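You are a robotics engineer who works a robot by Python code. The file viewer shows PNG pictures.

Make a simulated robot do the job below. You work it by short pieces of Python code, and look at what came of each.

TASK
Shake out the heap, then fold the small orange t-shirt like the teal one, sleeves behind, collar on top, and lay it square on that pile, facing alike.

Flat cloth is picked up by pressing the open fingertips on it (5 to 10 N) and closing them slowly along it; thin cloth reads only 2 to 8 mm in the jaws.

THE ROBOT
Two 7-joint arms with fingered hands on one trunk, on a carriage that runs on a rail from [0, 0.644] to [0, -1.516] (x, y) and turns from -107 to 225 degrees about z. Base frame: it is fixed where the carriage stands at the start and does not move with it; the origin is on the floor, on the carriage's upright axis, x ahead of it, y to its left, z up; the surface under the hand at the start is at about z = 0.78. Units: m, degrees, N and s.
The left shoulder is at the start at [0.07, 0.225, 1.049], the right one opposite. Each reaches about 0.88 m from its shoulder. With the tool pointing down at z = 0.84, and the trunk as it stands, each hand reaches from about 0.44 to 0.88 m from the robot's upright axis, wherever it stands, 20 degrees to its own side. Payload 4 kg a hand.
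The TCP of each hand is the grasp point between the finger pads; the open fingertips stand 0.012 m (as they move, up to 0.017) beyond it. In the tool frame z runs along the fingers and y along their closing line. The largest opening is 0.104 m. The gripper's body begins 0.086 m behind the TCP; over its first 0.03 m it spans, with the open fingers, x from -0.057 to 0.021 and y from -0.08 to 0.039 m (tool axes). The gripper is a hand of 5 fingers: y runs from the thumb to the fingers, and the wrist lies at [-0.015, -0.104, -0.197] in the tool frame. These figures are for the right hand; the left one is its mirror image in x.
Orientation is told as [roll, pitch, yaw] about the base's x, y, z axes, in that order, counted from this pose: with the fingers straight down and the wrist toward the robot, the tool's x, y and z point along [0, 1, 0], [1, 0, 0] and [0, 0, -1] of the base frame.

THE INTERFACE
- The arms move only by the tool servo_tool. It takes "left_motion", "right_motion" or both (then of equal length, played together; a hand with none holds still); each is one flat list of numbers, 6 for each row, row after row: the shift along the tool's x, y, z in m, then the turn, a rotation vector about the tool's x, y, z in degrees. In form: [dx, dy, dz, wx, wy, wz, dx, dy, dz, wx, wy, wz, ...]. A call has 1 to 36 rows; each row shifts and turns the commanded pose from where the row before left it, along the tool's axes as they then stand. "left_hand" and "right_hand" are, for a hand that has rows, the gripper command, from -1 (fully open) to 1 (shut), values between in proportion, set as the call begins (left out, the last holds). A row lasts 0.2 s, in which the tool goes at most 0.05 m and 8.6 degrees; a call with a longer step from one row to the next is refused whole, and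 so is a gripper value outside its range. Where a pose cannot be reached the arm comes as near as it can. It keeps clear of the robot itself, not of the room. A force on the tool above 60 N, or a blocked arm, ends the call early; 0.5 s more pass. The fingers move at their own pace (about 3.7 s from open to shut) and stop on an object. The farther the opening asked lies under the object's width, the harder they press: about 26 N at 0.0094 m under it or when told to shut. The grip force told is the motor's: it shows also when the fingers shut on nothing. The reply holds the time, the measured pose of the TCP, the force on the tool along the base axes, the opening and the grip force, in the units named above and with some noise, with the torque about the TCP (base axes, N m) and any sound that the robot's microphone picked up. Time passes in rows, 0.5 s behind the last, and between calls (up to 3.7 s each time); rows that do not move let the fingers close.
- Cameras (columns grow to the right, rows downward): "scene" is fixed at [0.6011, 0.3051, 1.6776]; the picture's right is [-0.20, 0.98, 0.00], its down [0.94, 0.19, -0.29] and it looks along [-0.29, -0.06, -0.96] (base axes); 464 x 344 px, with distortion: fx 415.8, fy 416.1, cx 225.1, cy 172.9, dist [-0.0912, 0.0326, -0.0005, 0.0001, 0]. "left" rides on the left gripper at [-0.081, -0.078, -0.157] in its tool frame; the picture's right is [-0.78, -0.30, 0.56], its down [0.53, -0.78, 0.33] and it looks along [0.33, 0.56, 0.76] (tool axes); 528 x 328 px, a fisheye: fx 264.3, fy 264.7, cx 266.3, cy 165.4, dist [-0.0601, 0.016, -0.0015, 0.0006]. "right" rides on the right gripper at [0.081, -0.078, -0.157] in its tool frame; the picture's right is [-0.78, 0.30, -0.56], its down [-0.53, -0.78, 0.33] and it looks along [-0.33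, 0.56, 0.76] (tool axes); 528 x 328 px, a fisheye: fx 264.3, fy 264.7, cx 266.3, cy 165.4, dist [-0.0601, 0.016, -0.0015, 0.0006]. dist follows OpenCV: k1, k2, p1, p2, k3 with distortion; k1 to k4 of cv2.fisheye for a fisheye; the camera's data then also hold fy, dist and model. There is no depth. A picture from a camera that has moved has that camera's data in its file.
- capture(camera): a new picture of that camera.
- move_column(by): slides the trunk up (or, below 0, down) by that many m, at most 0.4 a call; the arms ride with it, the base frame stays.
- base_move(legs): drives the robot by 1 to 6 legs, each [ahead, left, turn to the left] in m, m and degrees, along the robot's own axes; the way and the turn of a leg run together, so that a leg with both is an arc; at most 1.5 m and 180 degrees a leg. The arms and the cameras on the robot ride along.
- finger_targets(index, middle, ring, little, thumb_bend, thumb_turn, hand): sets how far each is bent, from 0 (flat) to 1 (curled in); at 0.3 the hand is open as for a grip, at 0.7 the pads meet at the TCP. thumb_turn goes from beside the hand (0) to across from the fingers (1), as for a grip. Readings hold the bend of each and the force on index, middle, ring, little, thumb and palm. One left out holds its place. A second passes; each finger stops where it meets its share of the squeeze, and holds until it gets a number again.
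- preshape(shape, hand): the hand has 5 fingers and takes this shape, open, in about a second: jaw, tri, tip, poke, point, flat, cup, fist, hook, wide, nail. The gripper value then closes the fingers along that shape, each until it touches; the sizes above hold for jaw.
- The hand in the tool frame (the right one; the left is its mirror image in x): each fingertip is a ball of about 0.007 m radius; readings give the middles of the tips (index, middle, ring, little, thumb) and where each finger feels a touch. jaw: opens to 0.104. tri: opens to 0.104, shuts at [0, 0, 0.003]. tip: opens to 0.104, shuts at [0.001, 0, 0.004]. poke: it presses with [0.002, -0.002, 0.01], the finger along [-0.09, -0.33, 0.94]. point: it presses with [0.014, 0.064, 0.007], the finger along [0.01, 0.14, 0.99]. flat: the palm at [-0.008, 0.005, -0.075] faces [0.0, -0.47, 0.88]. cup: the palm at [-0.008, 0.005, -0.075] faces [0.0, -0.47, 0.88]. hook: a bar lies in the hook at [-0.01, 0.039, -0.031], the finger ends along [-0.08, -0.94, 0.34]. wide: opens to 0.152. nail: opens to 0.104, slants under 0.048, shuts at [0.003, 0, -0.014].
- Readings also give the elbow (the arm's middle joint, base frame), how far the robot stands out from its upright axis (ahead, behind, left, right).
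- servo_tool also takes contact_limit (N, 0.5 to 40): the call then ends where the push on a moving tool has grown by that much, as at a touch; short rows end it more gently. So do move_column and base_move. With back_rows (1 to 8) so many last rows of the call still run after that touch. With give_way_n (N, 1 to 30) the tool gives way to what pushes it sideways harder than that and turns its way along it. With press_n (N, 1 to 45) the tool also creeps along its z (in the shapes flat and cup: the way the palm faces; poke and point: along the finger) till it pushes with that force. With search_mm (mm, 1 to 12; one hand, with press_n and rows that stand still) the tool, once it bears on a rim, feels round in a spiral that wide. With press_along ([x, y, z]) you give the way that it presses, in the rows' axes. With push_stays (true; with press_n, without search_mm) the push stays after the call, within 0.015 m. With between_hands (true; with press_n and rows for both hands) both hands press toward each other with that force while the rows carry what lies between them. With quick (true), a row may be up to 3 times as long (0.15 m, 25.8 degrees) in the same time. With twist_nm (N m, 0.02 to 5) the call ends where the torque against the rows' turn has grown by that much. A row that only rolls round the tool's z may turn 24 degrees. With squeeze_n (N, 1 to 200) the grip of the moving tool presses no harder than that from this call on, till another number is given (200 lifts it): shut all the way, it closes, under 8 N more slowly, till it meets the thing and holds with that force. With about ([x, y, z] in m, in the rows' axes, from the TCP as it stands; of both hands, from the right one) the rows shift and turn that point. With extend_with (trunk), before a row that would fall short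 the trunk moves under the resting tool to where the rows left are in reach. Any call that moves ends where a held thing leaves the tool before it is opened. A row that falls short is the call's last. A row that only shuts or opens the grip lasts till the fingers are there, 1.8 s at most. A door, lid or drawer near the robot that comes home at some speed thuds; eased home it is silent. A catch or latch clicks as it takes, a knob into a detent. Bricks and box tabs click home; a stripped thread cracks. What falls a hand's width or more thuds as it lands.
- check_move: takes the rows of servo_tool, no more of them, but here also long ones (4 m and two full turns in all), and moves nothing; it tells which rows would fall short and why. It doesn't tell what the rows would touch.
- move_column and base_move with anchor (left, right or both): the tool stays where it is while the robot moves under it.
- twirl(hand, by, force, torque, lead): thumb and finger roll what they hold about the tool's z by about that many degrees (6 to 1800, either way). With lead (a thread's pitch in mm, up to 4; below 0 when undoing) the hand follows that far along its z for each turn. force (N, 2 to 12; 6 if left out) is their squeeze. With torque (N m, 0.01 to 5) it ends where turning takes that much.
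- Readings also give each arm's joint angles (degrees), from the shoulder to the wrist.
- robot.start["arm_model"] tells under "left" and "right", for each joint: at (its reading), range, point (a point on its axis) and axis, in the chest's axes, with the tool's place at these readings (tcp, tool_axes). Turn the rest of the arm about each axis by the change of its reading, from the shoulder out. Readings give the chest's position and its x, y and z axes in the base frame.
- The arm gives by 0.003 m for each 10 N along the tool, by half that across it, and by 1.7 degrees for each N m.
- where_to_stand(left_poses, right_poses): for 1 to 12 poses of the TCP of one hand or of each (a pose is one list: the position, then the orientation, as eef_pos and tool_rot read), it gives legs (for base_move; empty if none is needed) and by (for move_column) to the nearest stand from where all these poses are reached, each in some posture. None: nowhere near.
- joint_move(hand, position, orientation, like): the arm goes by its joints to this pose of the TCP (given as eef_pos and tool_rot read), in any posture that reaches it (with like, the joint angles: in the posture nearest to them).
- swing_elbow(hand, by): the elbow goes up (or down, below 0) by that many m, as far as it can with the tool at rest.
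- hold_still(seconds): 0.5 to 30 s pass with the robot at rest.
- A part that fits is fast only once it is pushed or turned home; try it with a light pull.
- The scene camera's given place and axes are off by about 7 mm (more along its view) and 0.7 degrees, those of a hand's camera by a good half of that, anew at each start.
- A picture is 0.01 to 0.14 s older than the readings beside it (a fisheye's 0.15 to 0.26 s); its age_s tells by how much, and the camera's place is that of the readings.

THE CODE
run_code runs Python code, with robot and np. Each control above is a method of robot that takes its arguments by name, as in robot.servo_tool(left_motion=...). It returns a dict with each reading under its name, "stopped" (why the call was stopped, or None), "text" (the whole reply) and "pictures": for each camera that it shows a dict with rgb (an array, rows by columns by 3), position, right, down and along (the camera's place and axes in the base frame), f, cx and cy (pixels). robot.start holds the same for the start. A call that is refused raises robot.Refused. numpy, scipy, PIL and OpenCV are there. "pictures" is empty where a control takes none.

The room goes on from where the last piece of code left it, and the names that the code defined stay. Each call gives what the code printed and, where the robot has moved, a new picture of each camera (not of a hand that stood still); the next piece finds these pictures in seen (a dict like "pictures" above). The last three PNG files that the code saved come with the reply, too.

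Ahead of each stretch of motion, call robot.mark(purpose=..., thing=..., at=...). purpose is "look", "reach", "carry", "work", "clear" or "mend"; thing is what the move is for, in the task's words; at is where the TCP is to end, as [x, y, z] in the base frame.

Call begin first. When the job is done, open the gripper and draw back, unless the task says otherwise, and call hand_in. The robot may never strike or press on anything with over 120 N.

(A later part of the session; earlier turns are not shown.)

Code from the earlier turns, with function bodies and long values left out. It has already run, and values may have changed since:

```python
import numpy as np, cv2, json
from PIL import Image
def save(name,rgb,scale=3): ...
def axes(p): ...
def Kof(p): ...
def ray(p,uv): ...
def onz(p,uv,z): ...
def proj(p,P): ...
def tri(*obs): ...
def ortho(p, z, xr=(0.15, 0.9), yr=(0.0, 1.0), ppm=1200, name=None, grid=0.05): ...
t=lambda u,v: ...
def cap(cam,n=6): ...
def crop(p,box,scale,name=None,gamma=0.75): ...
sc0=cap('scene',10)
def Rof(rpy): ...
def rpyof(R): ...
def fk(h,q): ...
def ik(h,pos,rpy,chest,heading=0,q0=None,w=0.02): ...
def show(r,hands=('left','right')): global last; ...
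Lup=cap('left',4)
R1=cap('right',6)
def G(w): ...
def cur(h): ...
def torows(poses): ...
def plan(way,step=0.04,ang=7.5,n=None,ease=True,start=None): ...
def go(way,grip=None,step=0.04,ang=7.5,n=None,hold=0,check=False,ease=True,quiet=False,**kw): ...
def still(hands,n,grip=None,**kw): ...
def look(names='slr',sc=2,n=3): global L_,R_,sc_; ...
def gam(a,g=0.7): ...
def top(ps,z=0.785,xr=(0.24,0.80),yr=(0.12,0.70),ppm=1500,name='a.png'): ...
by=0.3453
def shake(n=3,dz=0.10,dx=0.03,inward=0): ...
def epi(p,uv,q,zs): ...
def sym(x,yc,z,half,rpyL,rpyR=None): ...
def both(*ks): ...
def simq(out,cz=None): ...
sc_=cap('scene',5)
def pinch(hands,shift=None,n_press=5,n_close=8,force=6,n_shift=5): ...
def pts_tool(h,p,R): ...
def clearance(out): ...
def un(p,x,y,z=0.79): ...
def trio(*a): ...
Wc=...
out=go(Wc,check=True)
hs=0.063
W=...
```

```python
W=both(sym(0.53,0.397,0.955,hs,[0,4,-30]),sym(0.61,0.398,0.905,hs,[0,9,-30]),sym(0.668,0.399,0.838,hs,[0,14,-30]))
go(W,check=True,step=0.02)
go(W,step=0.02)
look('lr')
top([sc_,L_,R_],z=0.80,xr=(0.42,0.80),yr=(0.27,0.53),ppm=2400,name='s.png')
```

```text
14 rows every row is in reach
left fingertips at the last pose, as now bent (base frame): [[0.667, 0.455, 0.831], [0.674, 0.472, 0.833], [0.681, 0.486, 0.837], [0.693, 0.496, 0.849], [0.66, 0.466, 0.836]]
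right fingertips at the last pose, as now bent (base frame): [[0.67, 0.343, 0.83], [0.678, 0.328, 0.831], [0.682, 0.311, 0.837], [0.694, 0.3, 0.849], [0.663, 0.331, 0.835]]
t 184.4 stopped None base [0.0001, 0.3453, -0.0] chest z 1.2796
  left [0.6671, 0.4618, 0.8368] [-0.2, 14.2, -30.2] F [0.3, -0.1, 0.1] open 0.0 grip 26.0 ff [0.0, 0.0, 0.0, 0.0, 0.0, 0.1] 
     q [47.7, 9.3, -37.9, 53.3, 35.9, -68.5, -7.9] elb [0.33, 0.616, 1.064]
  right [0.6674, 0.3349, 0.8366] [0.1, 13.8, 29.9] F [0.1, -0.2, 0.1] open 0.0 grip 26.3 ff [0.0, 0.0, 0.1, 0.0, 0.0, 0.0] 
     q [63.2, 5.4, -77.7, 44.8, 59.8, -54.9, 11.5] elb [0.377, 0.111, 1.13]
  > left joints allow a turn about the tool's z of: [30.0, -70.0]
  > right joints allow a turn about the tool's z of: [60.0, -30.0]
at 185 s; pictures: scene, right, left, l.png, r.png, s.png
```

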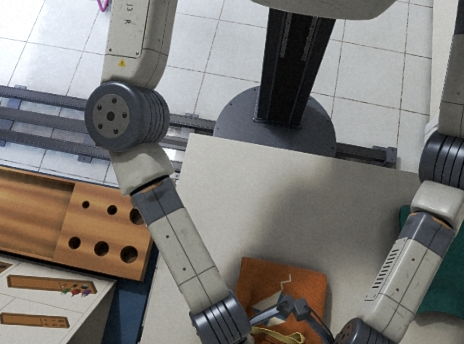

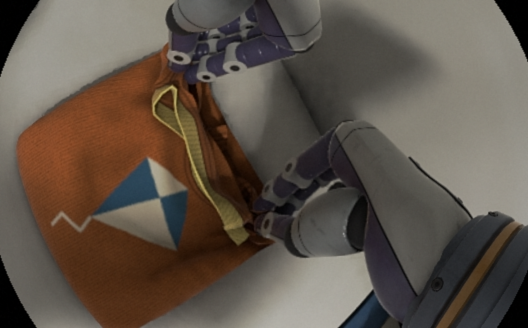

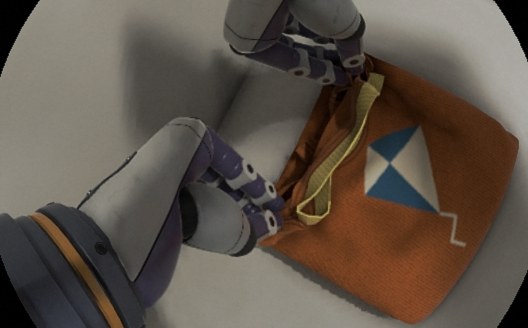

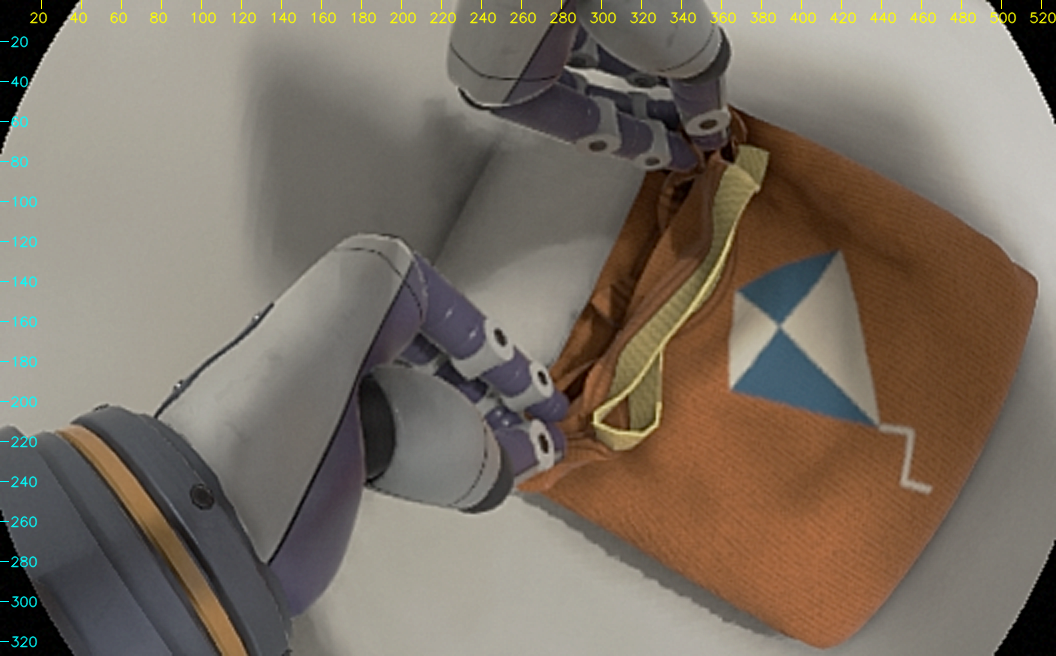

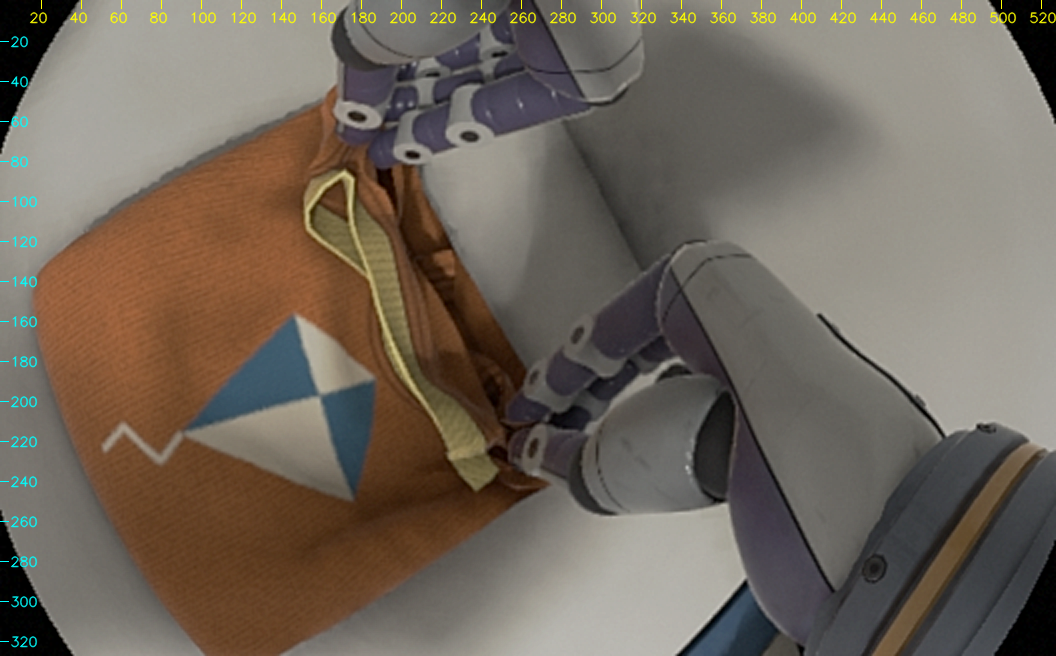

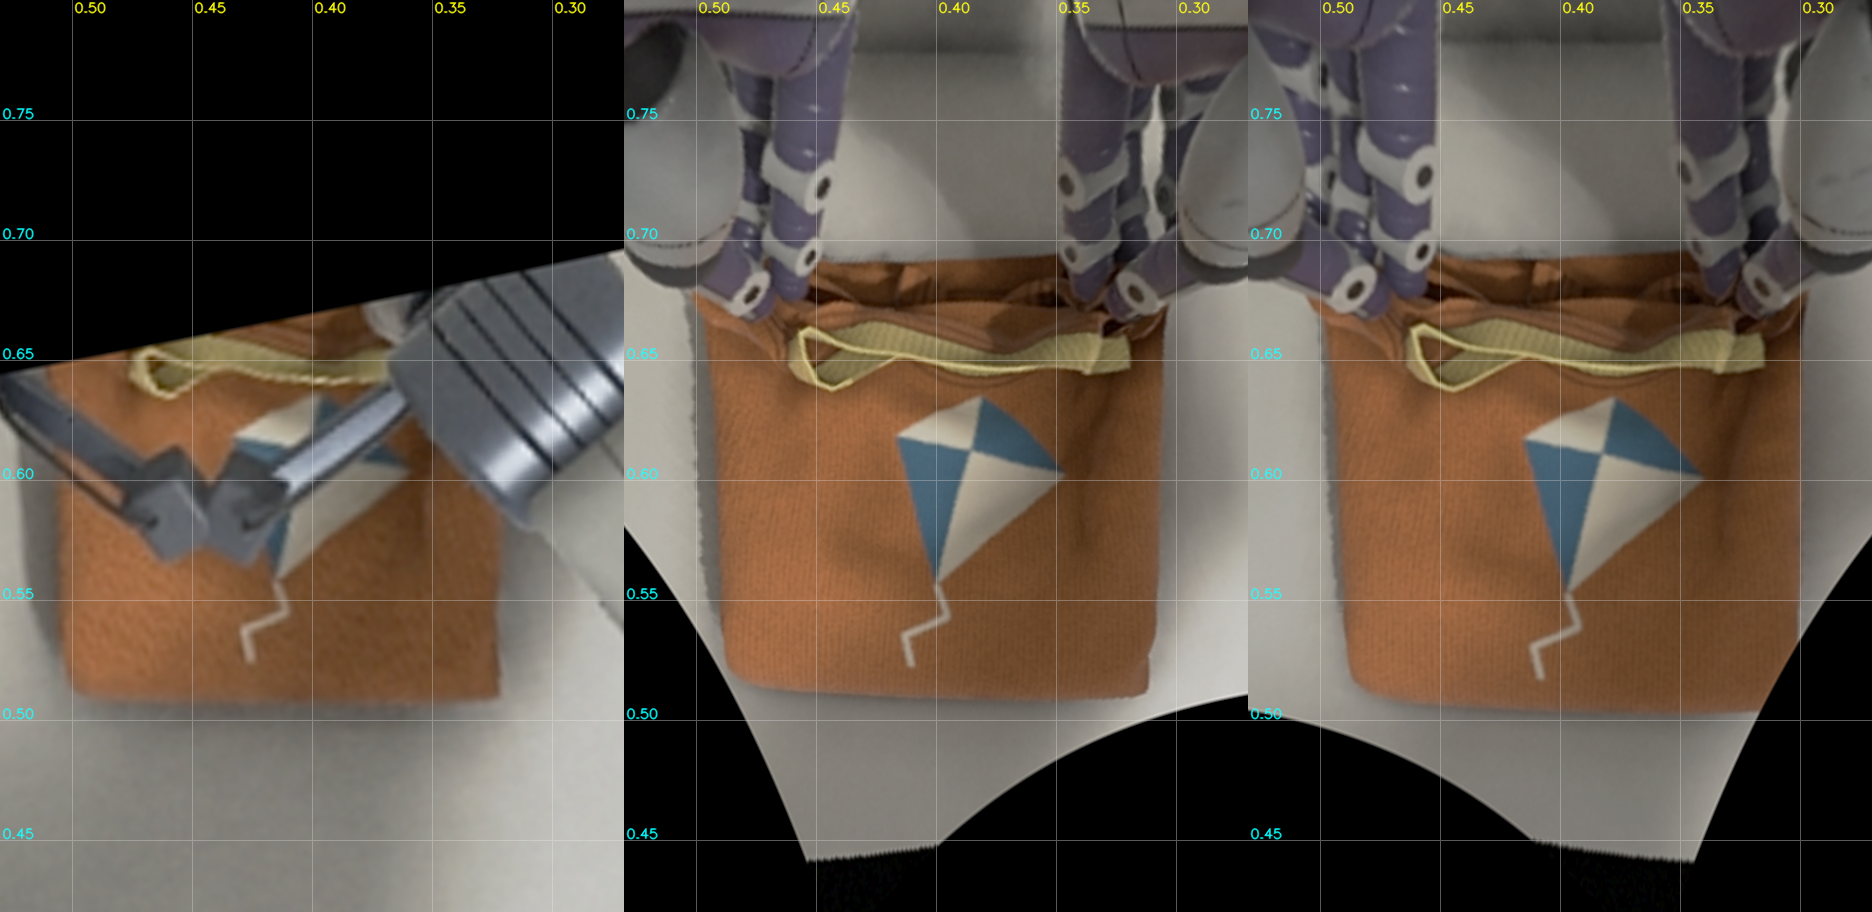

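```python
go(both(sym(0.676,0.399,0.824,hs,[0,14,-30])),step=0.008)
robot.mark(purpose='clear',thing='orange t-shirt: let go of the shoulders',at=[0.70,0.47,0.87])
still(('left','right'),4,grip={'left':G(0.03),'right':G(0.03)})
look('',n=1);crop(L_,(230,40,470,280),4,'a.png')
W=both(sym(0.70,0.399,0.828,hs,[0,4,-30]),sym(0.712,0.399,0.845,hs+0.003,[0,-4,-30]),sym(0.695,0.399,0.885,hs+0.008,[0,-6,-30]))
go(W,check=True,step=0.012)
```

```text
t 185.5 stopped None base [-0.0, 0.3453, -0.0] chest z 1.2796
  left [0.6763, 0.462, 0.8246] [0.1, 13.8, -29.6] F [0.4, 0.0, 0.0] open 0.0 grip 25.6 ff [0.0, 0.0, 0.1, 0.1, 0.0, 0.1] 
     q [48.9, 7.7, -37.9, 48.0, 35.8, -65.1, -9.5] elb [0.335, 0.606, 1.069]
  right [0.6764, 0.3364, 0.8246] [0.1, 13.9, 30.0] F [-0.1, -0.1, 0.4] open 0.0 grip 25.9 ff [0.0, 0.0, 0.0, 0.1, 0.0, 0.0] 
     q [63.0, 1.8, -76.7, 36.9, 61.3, -52.7, 6.7] elb [0.377, 0.132, 1.129]
  > left joints allow a turn about the tool's z of: [30.0, -70.0]
  > right joints allow a turn about the tool's z of: [50.0, -20.0]
t 187.7 stopped None base [-0.0, 0.3453, -0.0] chest z 1.2796
  left [0.6763, 0.4622, 0.8241] [0.1, 13.8, -29.6] F [0.2, 0.2, 0.1] open 0.0301 grip 0.1 ff [0.0, 0.0, 0.0, 0.1, 0.0, 0.0] 
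     q [48.8, 7.7, -37.9, 48.1, 35.7, -65.1, -9.4] elb [0.335, 0.606, 1.069]
  right [0.6767, 0.3364, 0.8245] [0.1, 13.9, 29.9] F [-0.1, -0.1, -0.1] open 0.0253 grip 1.0 ff [0.0, 0.0, 0.1, 0.0, 0.0, 0.0] 
     q [63.0, 1.8, -76.7, 37.0, 61.3, -52.6, 6.9] elb [0.377, 0.132, 1.129]
  > left joints allow a turn about the tool's z of: [30.0, -70.0]
  > right joints allow a turn about the tool's z of: [50.0, -20.0]
9 rows every row is in reach
left fingertips at the last pose, as now bent (base frame): [[0.711, 0.453, 0.883], [0.72, 0.468, 0.883], [0.728, 0.482, 0.887], [0.737, 0.495, 0.9], [0.676, 0.481, 0.879]]
right fingertips at the last pose, as now bent (base frame): [[0.708, 0.343, 0.883], [0.717, 0.328, 0.883], [0.721, 0.312, 0.886], [0.729, 0.298, 0.899], [0.68, 0.319, 0.88]]
at 188 s; pictures: scene, right, left, a.png
```

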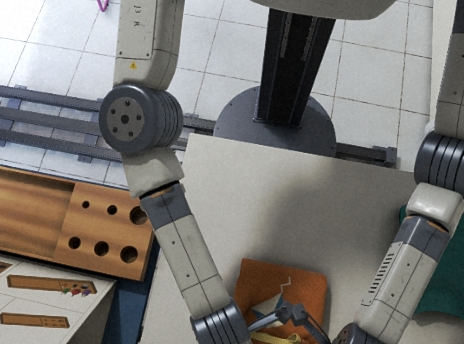

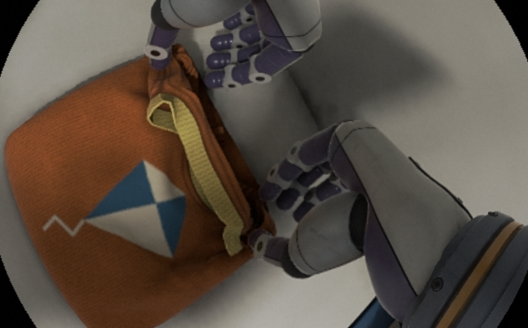

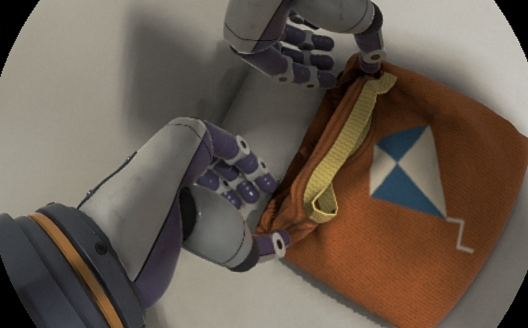

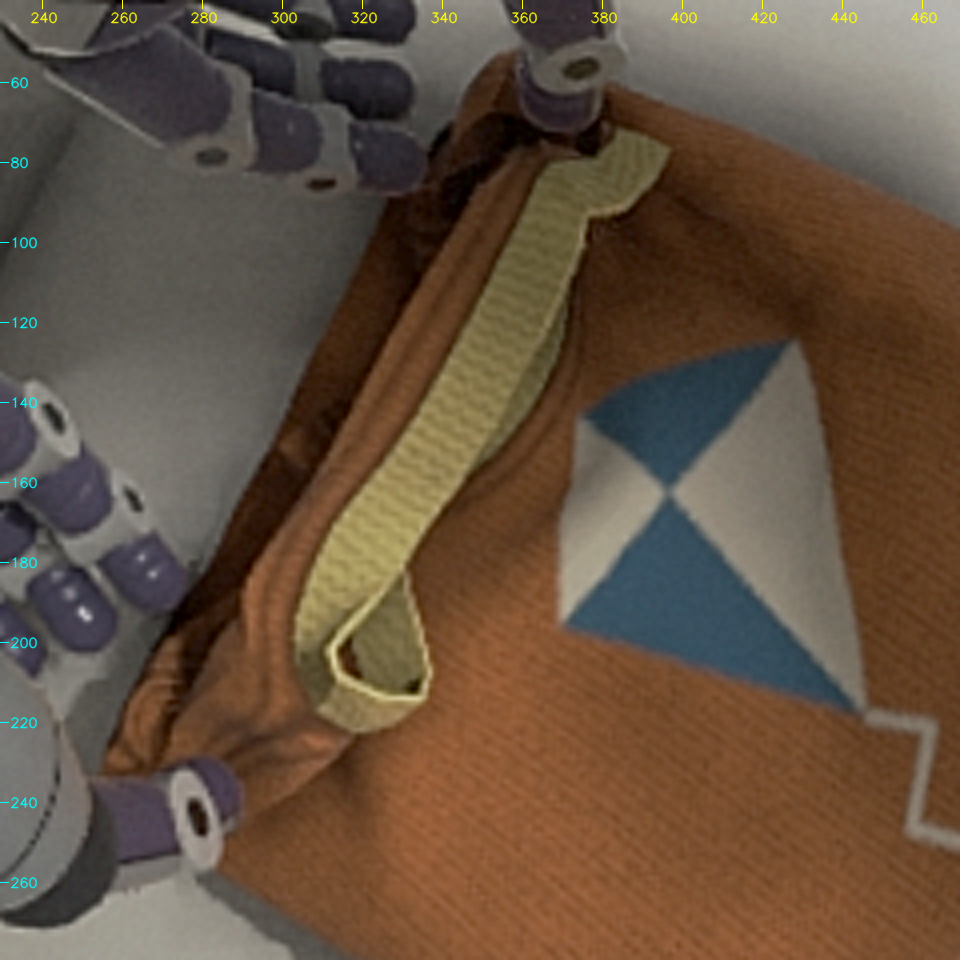

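```python
W=both(sym(0.70,0.399,0.826,hs,[0,0,-30]),sym(0.716,0.399,0.827,hs,[0,-11,-30]),sym(0.718,0.399,0.85,hs+0.003,[0,-14,-30]),sym(0.69,0.399,0.885,hs+0.01,[0,-10,-30]))
go(W,check=True,step=0.012)
go(W,step=0.012)
look('lr')
top([sc_,L_,R_],z=0.805,xr=(0.46,0.80),yr=(0.27,0.53),ppm=2400,name='s.png')
```

```text
10 rows every row is in reach
left fingertips at the last pose, as now bent (base frame): [[0.706, 0.455, 0.884], [0.715, 0.47, 0.884], [0.723, 0.485, 0.888], [0.731, 0.497, 0.902], [0.671, 0.483, 0.878]]
right fingertips at the last pose, as now bent (base frame): [[0.704, 0.341, 0.884], [0.712, 0.326, 0.884], [0.716, 0.31, 0.887], [0.723, 0.296, 0.9], [0.675, 0.318, 0.879]]
t 190.5 stopped None base [-0.0, 0.3453, -0.0] chest z 1.2799
  left [0.6898, 0.4717, 0.8849] [0.0, -9.8, -29.9] F [0.3, 0.1, -0.2] open 0.0301 grip 0.0 ff [0.0, 0.0, 0.0, 0.0, 0.0, 0.2] 
     q [37.0, 17.3, -30.7, 72.9, 38.3, -52.6, -9.5] elb [0.28, 0.664, 1.029]
  right [0.6896, 0.3257, 0.8848] [-0.2, -9.8, 30.1] F [0.0, -0.1, 0.0] open 0.0309 grip 0.1 ff [0.0, 0.0, 0.1, 0.1, 0.0, 0.1] 
     q [58.2, 20.1, -74.7, 69.2, 40.8, -38.9, 27.8] elb [0.351, 0.025, 1.112]
  > left joints allow a turn about the tool's z of: [70.0, -130.0]
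  > right joints allow a turn about the tool's z of: [110.0, -20.0]
at 191 s; pictures: scene, right, left, l.png, r.png, s.png
```

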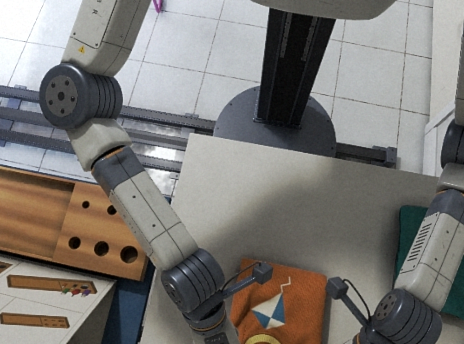

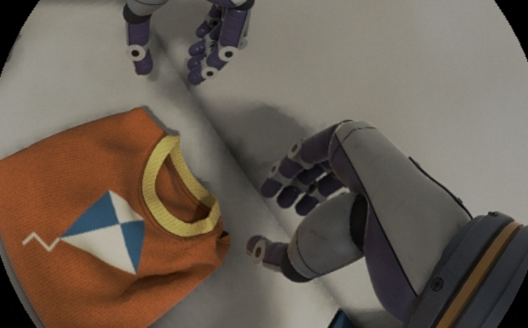

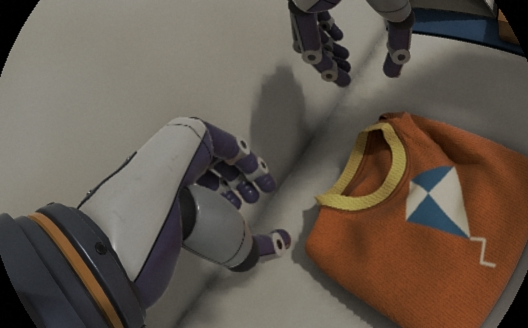

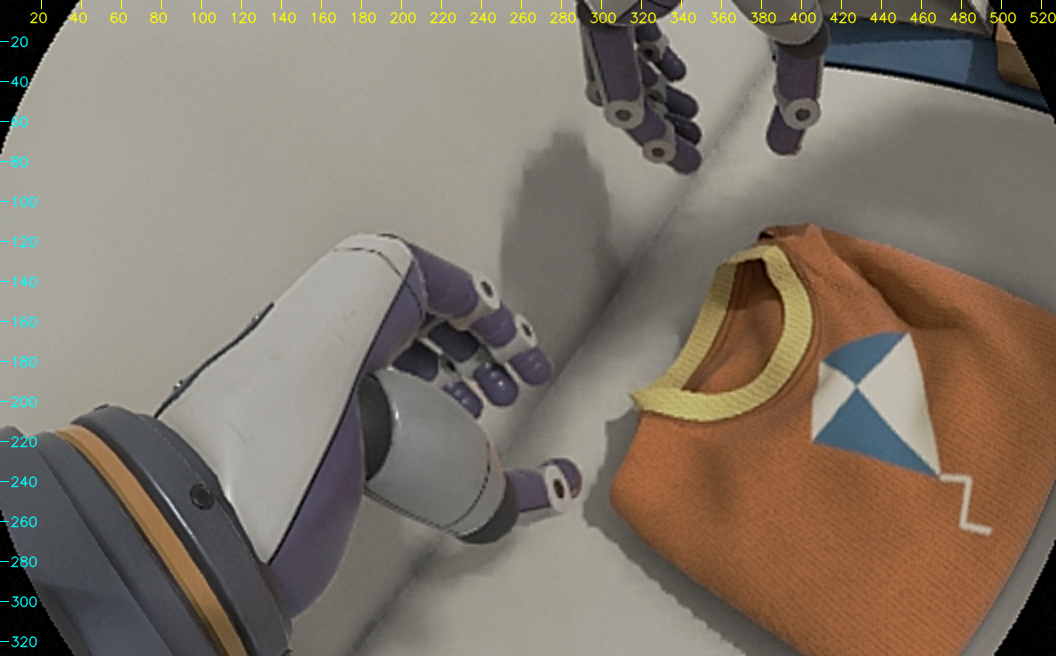

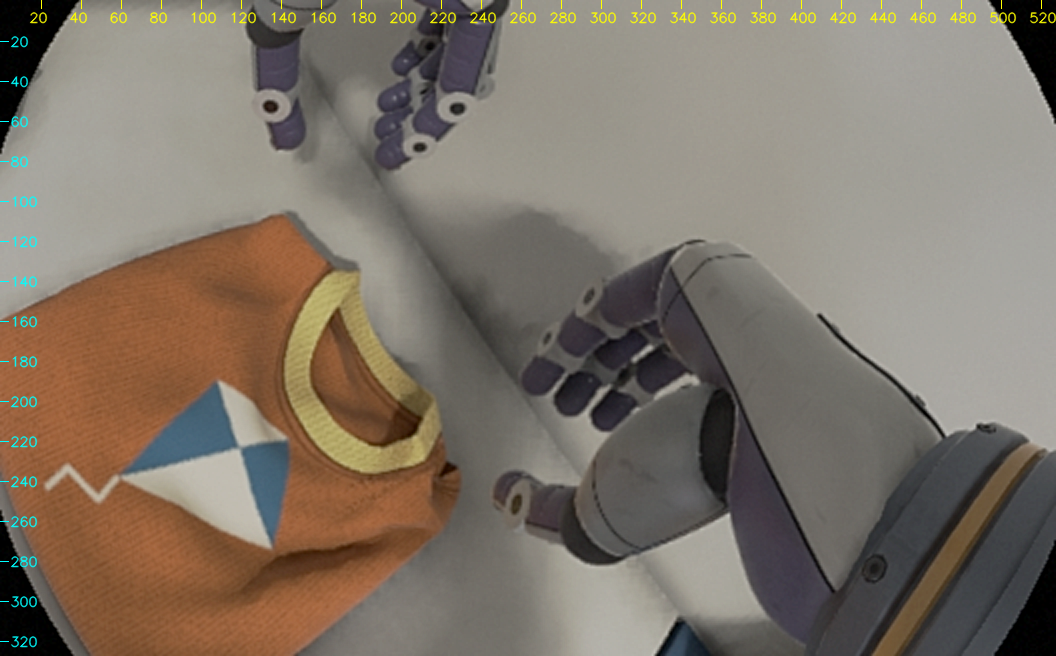

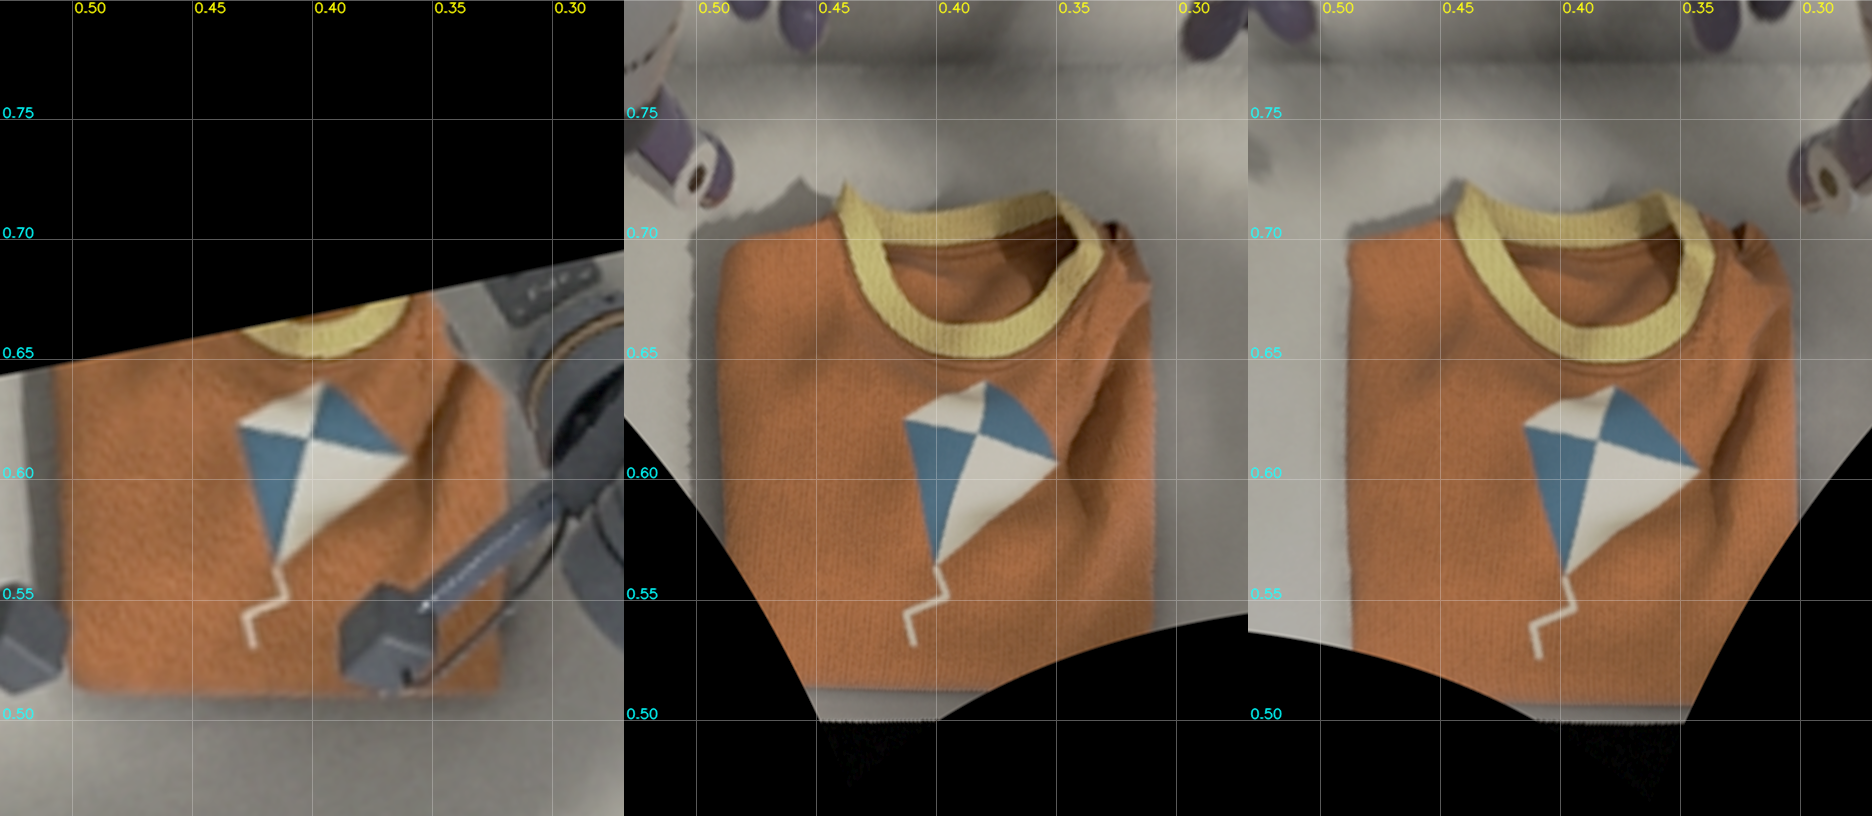

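```python
Lf,Rf,scf=L_,R_,sc_
for hd in (20,25,30):
  for cz in (1.28,):
    print('heading',hd)
    for x,z,pt in ((0.36,1.01,0),(0.44,0.94,-3),(0.52,0.82,-5)):
        for h,y,yw in (('left',0.788,-30),('right',0.658,30)):
            q,e,ea,pts,mg=ik(h,[x,y,z],[0,pt,yw],np.array([0,by,cz]),heading=hd,q0=np.array([40,30,-50,90,40,-50,0.]))
            print(' ',h,x,z,'err %.3f mg %.0f'%(e,mg),q.round(0),'elb',pts[3].round(2),'wr',pts[5].round(2))
a=ortho(Lup,0.805,xr=(0.30,0.60),yr=(0.58,0.87),ppm=2400);b=ortho(R1,0.805,xr=(0.30,0.60),yr=(0.58,0.87),ppm=2400);c=ortho(sc0,0.805,xr=(0.30,0.60),yr=(0.58,0.87),ppm=2400)
Image.fromarray(gam(np.hstack([a,b,c]),0.55)).save('a.png')
```

```text
heading 20
  left 0.36 1.01 err 0.000 mg 32 [ 37.  71. -40. 112.  87. -59. -20.] elb [-0.04  0.91  1.19] wr [0.28 0.85 1.21]
  right 0.36 1.01 err 0.000 mg 18 [ 86.  -5. -99.  99.  48. -86.  98.] elb [0.44 0.32 1.25] wr [0.28 0.59 1.21]
  left 0.44 0.94 err 0.000 mg 50 [ 41.  56. -47.  94.  82. -54. -27.] elb [0.03 0.89 1.14] wr [0.35 0.86 1.13]
  right 0.44 0.94 err 0.000 mg 24 [ 66.   1. -90.  89.  27. -82.  81.] elb [0.43 0.28 1.14] wr [0.35 0.59 1.13]
  left 0.52 0.82 err 0.000 mg 56 [ 38.  33. -39.  63.  77. -52. -49.] elb [0.11 0.81 1.06] wr [0.42 0.86 1.01]
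  right 0.52 0.82 err 0.000 mg 22 [ 50.  -1. -79.  65.  10. -61.  68.] elb [0.38 0.27 1.06] wr [0.42 0.58 1.01]
heading 25
  left 0.36 1.01 err 0.000 mg 36 [ 50.  64. -53. 108.  86. -60. -20.] elb [-0.04  0.91  1.18] wr [0.28 0.85 1.21]
  right 0.36 1.01 err 0.000 mg 23 [  88.   -0. -101.  103.   49.  -87.  103.] elb [0.46 0.33 1.27] wr [0.28 0.59 1.21]
  left 0.44 0.94 err 0.000 mg 54 [ 47.  49. -53.  90.  81. -56. -29.] elb [0.03 0.88 1.13] wr [0.35 0.86 1.13]
  right 0.44 0.94 err 0.000 mg 30 [ 68.   7. -91.  94.  28. -84.  85.] elb [0.45 0.28 1.15] wr [0.35 0.59 1.13]
  left 0.52 0.82 err 0.000 mg 49 [ 43.  26. -44.  56.  78. -52. -52.] elb [0.11 0.8  1.06] wr [0.42 0.86 1.01]
  right 0.52 0.82 err 0.000 mg 28 [ 48.   5. -76.  71.   9. -64.  69.] elb [0.39 0.27 1.05] wr [0.42 0.58 1.01]
heading 30
  left 0.36 1.01 err 0.000 mg 40 [ 58.  57. -61. 104.  86. -60. -21.] elb [-0.04  0.9   1.18] wr [0.28 0.85 1.21]
  right 0.36 1.01 err 0.000 mg 28 [  90.    5. -103.  107.   50.  -87.  107.] elb [0.47 0.35 1.28] wr [0.28 0.59 1.21]
  left 0.44 0.94 err 0.000 mg 58 [ 52.  42. -57.  85.  81. -57. -30.] elb [0.03 0.87 1.12] wr [0.35 0.86 1.13]
  right 0.44 0.94 err 0.000 mg 30 [ 69.  13. -92.  98.  28. -85.  89.] elb [0.47 0.29 1.16] wr [0.35 0.59 1.13]
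  left 0.52 0.82 err 0.000 mg 42 [ 48.  19. -49.  49.  80. -52. -56.] elb [0.12 0.79 1.07] wr [0.42 0.86 1.01]
  right 0.52 0.82 err 0.000 mg 34 [ 45.  11. -72.  76.   7. -67.  69.] elb [0.41 0.27 1.05] wr [0.42 0.58 1.01]
at 191 s; pictures: none, as the robot has not moved
```

```python
import os
Image.fromarray(gam(np.hstack([a,b,c]),0.55)).save('pile.png');print(os.getcwd(),os.listdir('.'))
```

```text
/workdir/runs/start0 ['now.json', '.link', 'left0.png', 'r.png', '.new', 'pile.png', 'a.png', '.mark', 'c.png', 's.png', '.shown', 'right0.png', 'l.png', 'scene0.png', 'printed.txt', 'pics', 'b.png']
at 191 s; pictures: none, as the robot has not moved
```

View /workdir/runs/start0/pile.png

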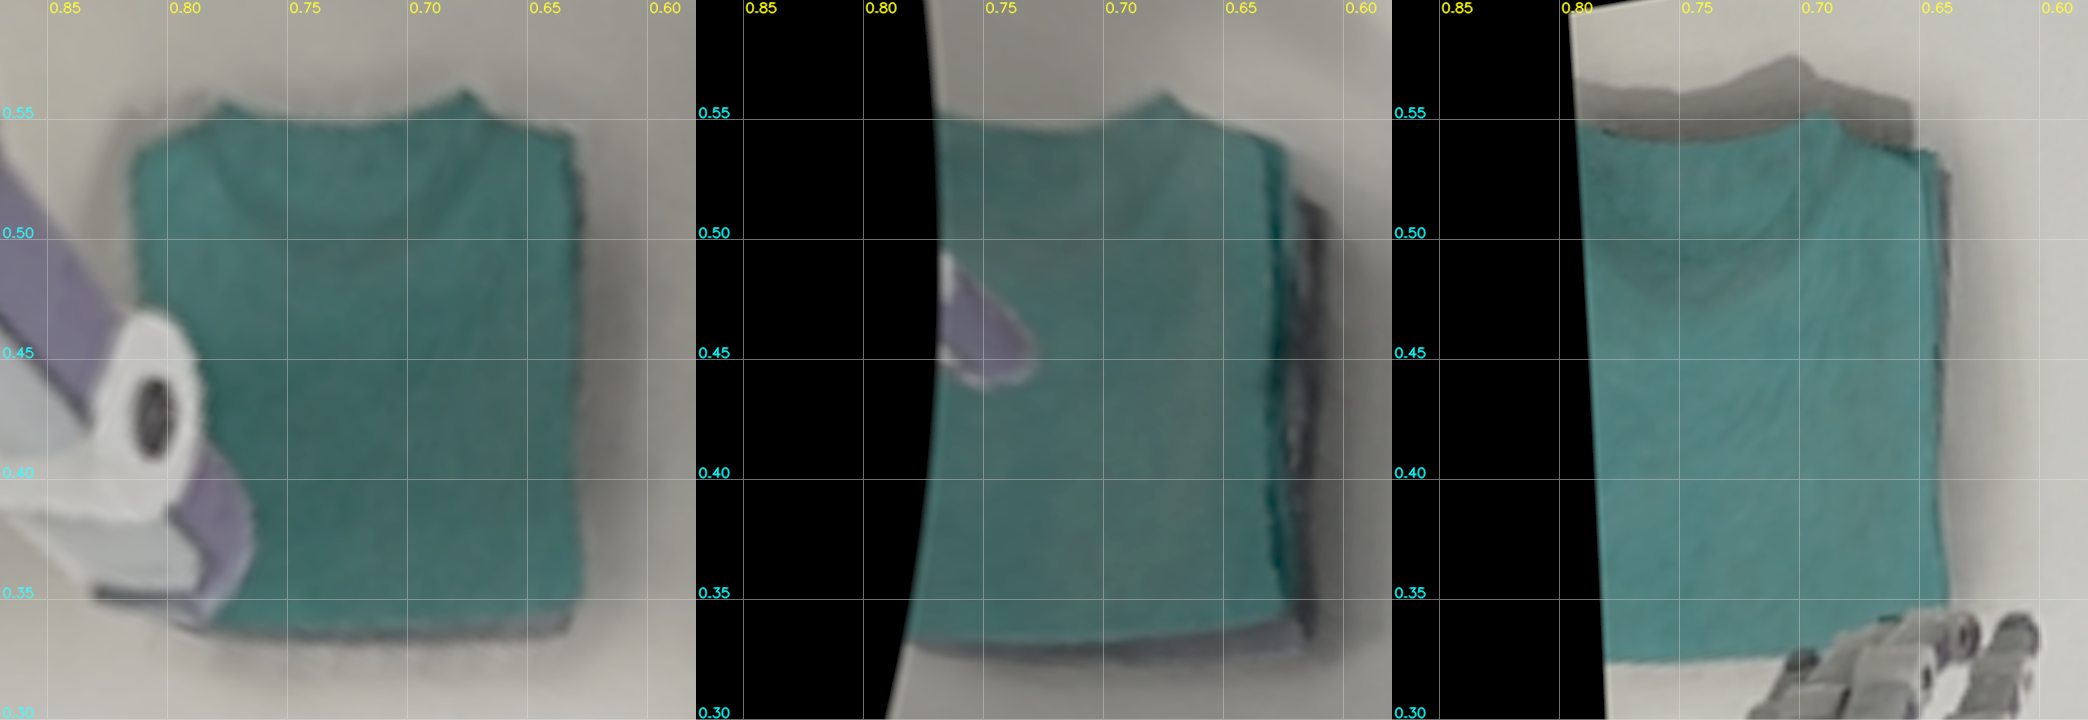

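```python
W=both(sym(0.677,0.399,0.84,0.061,[0,-4,-33]),sym(0.675,0.399,0.802,0.061,[0,-3,-33]))
go(W,check=True,step=0.015)
robot.mark(purpose='reach',thing='folded orange t-shirt',at=[0.675,0.46,0.795])
go(W,step=0.015,grip={'left':G(0.046),'right':G(0.046)})
robot.mark(purpose='work',thing='folded orange t-shirt: pinch all layers',at=[0.675,0.46,0.795])
pinch(('left','right'),shift={'left':[-0.003,0,0],'right':[-0.003,0,0]},n_press=6,n_close=10,n_shift=8,force=7)
look('lr')
```

```text
7 rows every row is in reach
left fingertips at the last pose, as now bent (base frame): [[0.691, 0.443, 0.799], [0.7, 0.457, 0.799], [0.709, 0.471, 0.803], [0.719, 0.483, 0.816], [0.656, 0.472, 0.798]]
right fingertips at the last pose, as now bent (base frame): [[0.69, 0.356, 0.799], [0.7, 0.341, 0.799], [0.708, 0.328, 0.803], [0.718, 0.315, 0.816], [0.656, 0.326, 0.798]]
t 192.3 stopped None base [-0.0, 0.3453, -0.0] chest z 1.2796
  left [0.6756, 0.4599, 0.8024] [-0.1, -3.1, -33.1] F [0.0, 0.3, 0.6] open 0.0451 grip 0.1 ff [0.0, 0.1, 0.0, 0.0, 0.0, 0.0] 
     q [37.6, 13.1, -34.2, 59.4, 40.3, -48.6, -16.8] elb [0.286, 0.639, 1.025]
  right [0.6753, 0.3382, 0.8021] [-0.1, -3.2, 33.1] F [0.1, 0.1, 0.6] open 0.0454 grip 0.1 ff [0.0, 0.1, 0.1, 0.0, 0.0, 0.1] 
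     q [56.2, 12.5, -79.3, 54.0, 49.6, -33.9, 17.2] elb [0.353, 0.069, 1.095]
  > left joints allow a turn about the tool's z of: [40.0, -110.0]
  > right joints allow a turn about the tool's z of: [80.0, -10.0]
t 194.0 stopped None base [-0.0, 0.3453, -0.0] chest z 1.2796
  left [0.6753, 0.4593, 0.7961] [-0.1, -3.1, -33.1] F [0.1, 0.4, 5.7] open 0.0456 grip 0.1 ff [0.1, 0.1, 0.1, 0.1, 0.0, 0.0] 
     q [37.7, 12.6, -34.3, 57.7, 40.6, -47.4, -17.6] elb [0.287, 0.636, 1.025]
  right [0.6753, 0.3391, 0.7984] [-0.1, -3.1, 33.1] F [0.0, -0.1, 6.9] open 0.0454 grip 0.1 ff [0.1, 0.0, 0.0, 0.1, 0.1, 0.0] 
     q [56.0, 11.6, -79.3, 52.3, 50.3, -33.3, 16.1] elb [0.353, 0.074, 1.094]
  > left joints allow a turn about the tool's z of: [40.0, -100.0]
  > right joints allow a turn about the tool's z of: [80.0, 0.0]
t 198.6 stopped None base [-0.0, 0.3453, -0.0] chest z 1.2795
  left [0.6736, 0.4584, 0.7957] [-0.1, -3.4, -33.1] F [1.7, -1.2, 6.8] open 0.0 grip 26.5 ff [0.0, 0.0, 0.1, 0.0, 0.1, 0.1] 
     q [37.2, 12.8, -34.2, 58.5, 40.4, -47.2, -17.4] elb [0.284, 0.637, 1.023]
  right [0.6736, 0.34, 0.7976] [0.2, -3.2, 33.0] F [1.5, 0.5, 6.9] open 0.0 grip 26.3 ff [0.0, 0.1, 0.0, 0.1, 0.0, 0.0] 
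     q [55.7, 11.8, -79.2, 52.8, 50.1, -33.2, 16.5] elb [0.352, 0.073, 1.093]
  > left joints allow a turn about the tool's z of: [40.0, -110.0]
  > right joints allow a turn about the tool's z of: [80.0, -10.0]
at 199 s; pictures: scene, right, left, l.png, r.png
```

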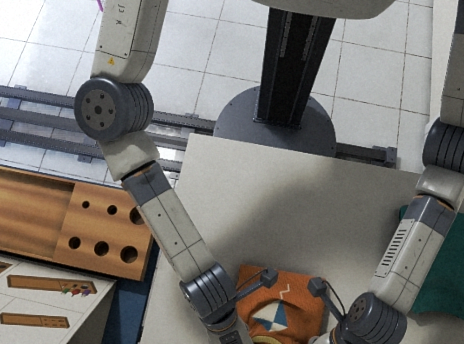

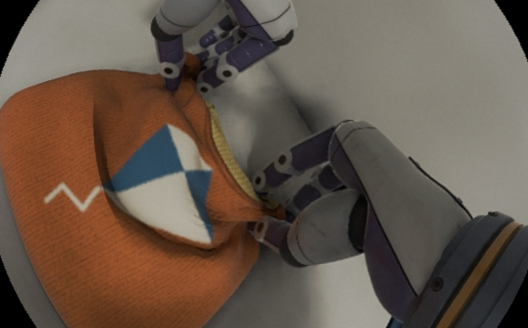

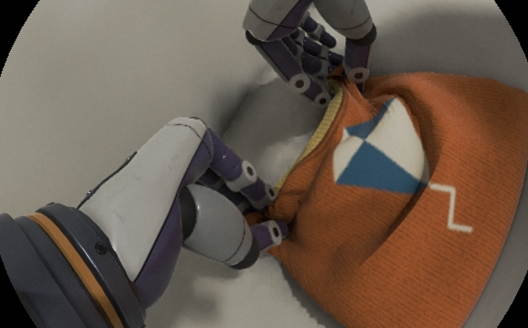

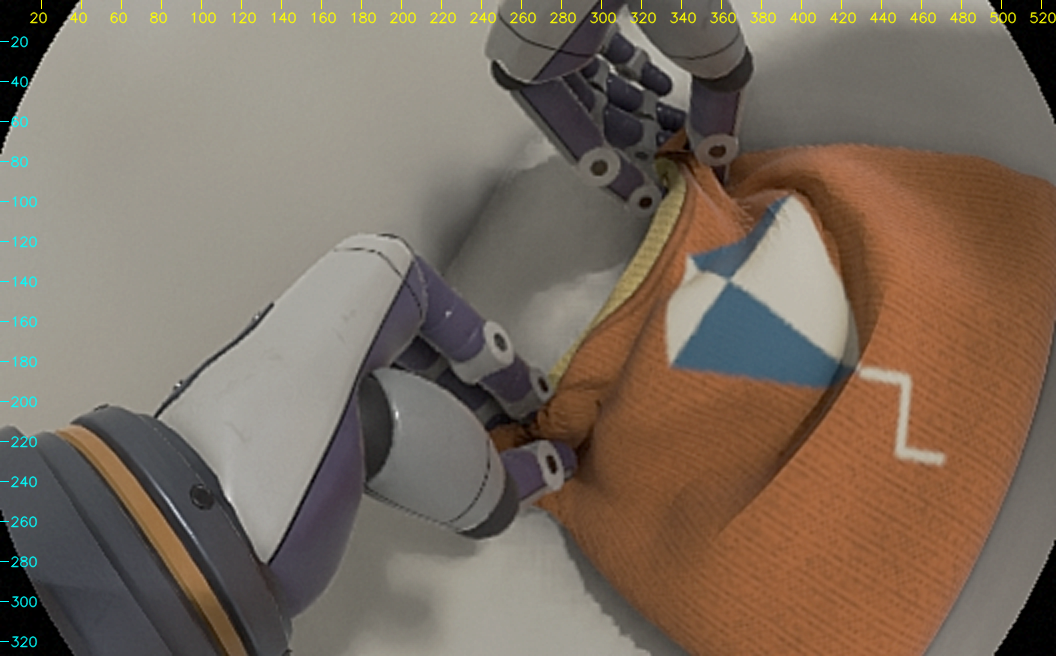

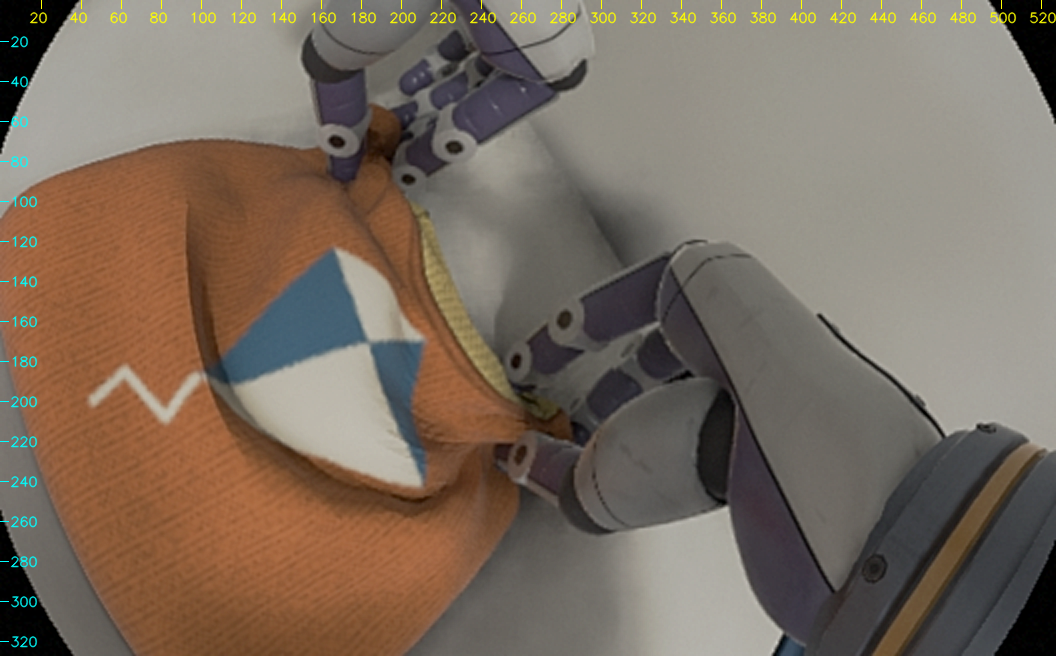

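```python
robot.mark(purpose='carry',thing='folded orange t-shirt',at=[0.50,0.783,0.825])
W=both(sym(0.668,0.399,0.83,0.06,[0,-4,-33]),sym(0.635,0.399,0.89,0.061,[0,-5,-33]))
go(W,step=0.015)
look()
```

```text
t 200.7 stopped None base [-0.0, 0.3453, -0.0] chest z 1.2787
  left [0.6345, 0.4608, 0.8846] [0.0, -4.8, -33.0] F [-0.1, -1.7, 0.2] open 0.0 grip 25.8 ff [0.0, 0.0, 0.1, 0.0, 0.0, 0.1] 
     q [32.8, 19.9, -32.1, 84.3, 36.6, -61.5, -5.3] elb [0.258, 0.678, 1.016]
  right [0.6341, 0.3372, 0.8855] [-0.4, -4.6, 32.9] F [0.1, 2.1, -0.8] open 0.0 grip 25.9 ff [0.0, 0.0, 0.0, 0.1, 0.0, 0.0] 
     q [58.0, 22.9, -76.8, 80.2, 40.6, -47.5, 31.3] elb [0.346, 0.009, 1.112]
  > left joints allow a turn about the tool's z of: [90.0, -110.0]
  > right joints allow a turn about the tool's z of: [120.0, -90.0]
at 202 s; pictures: scene, right, left, s.png, l.png, r.png
```

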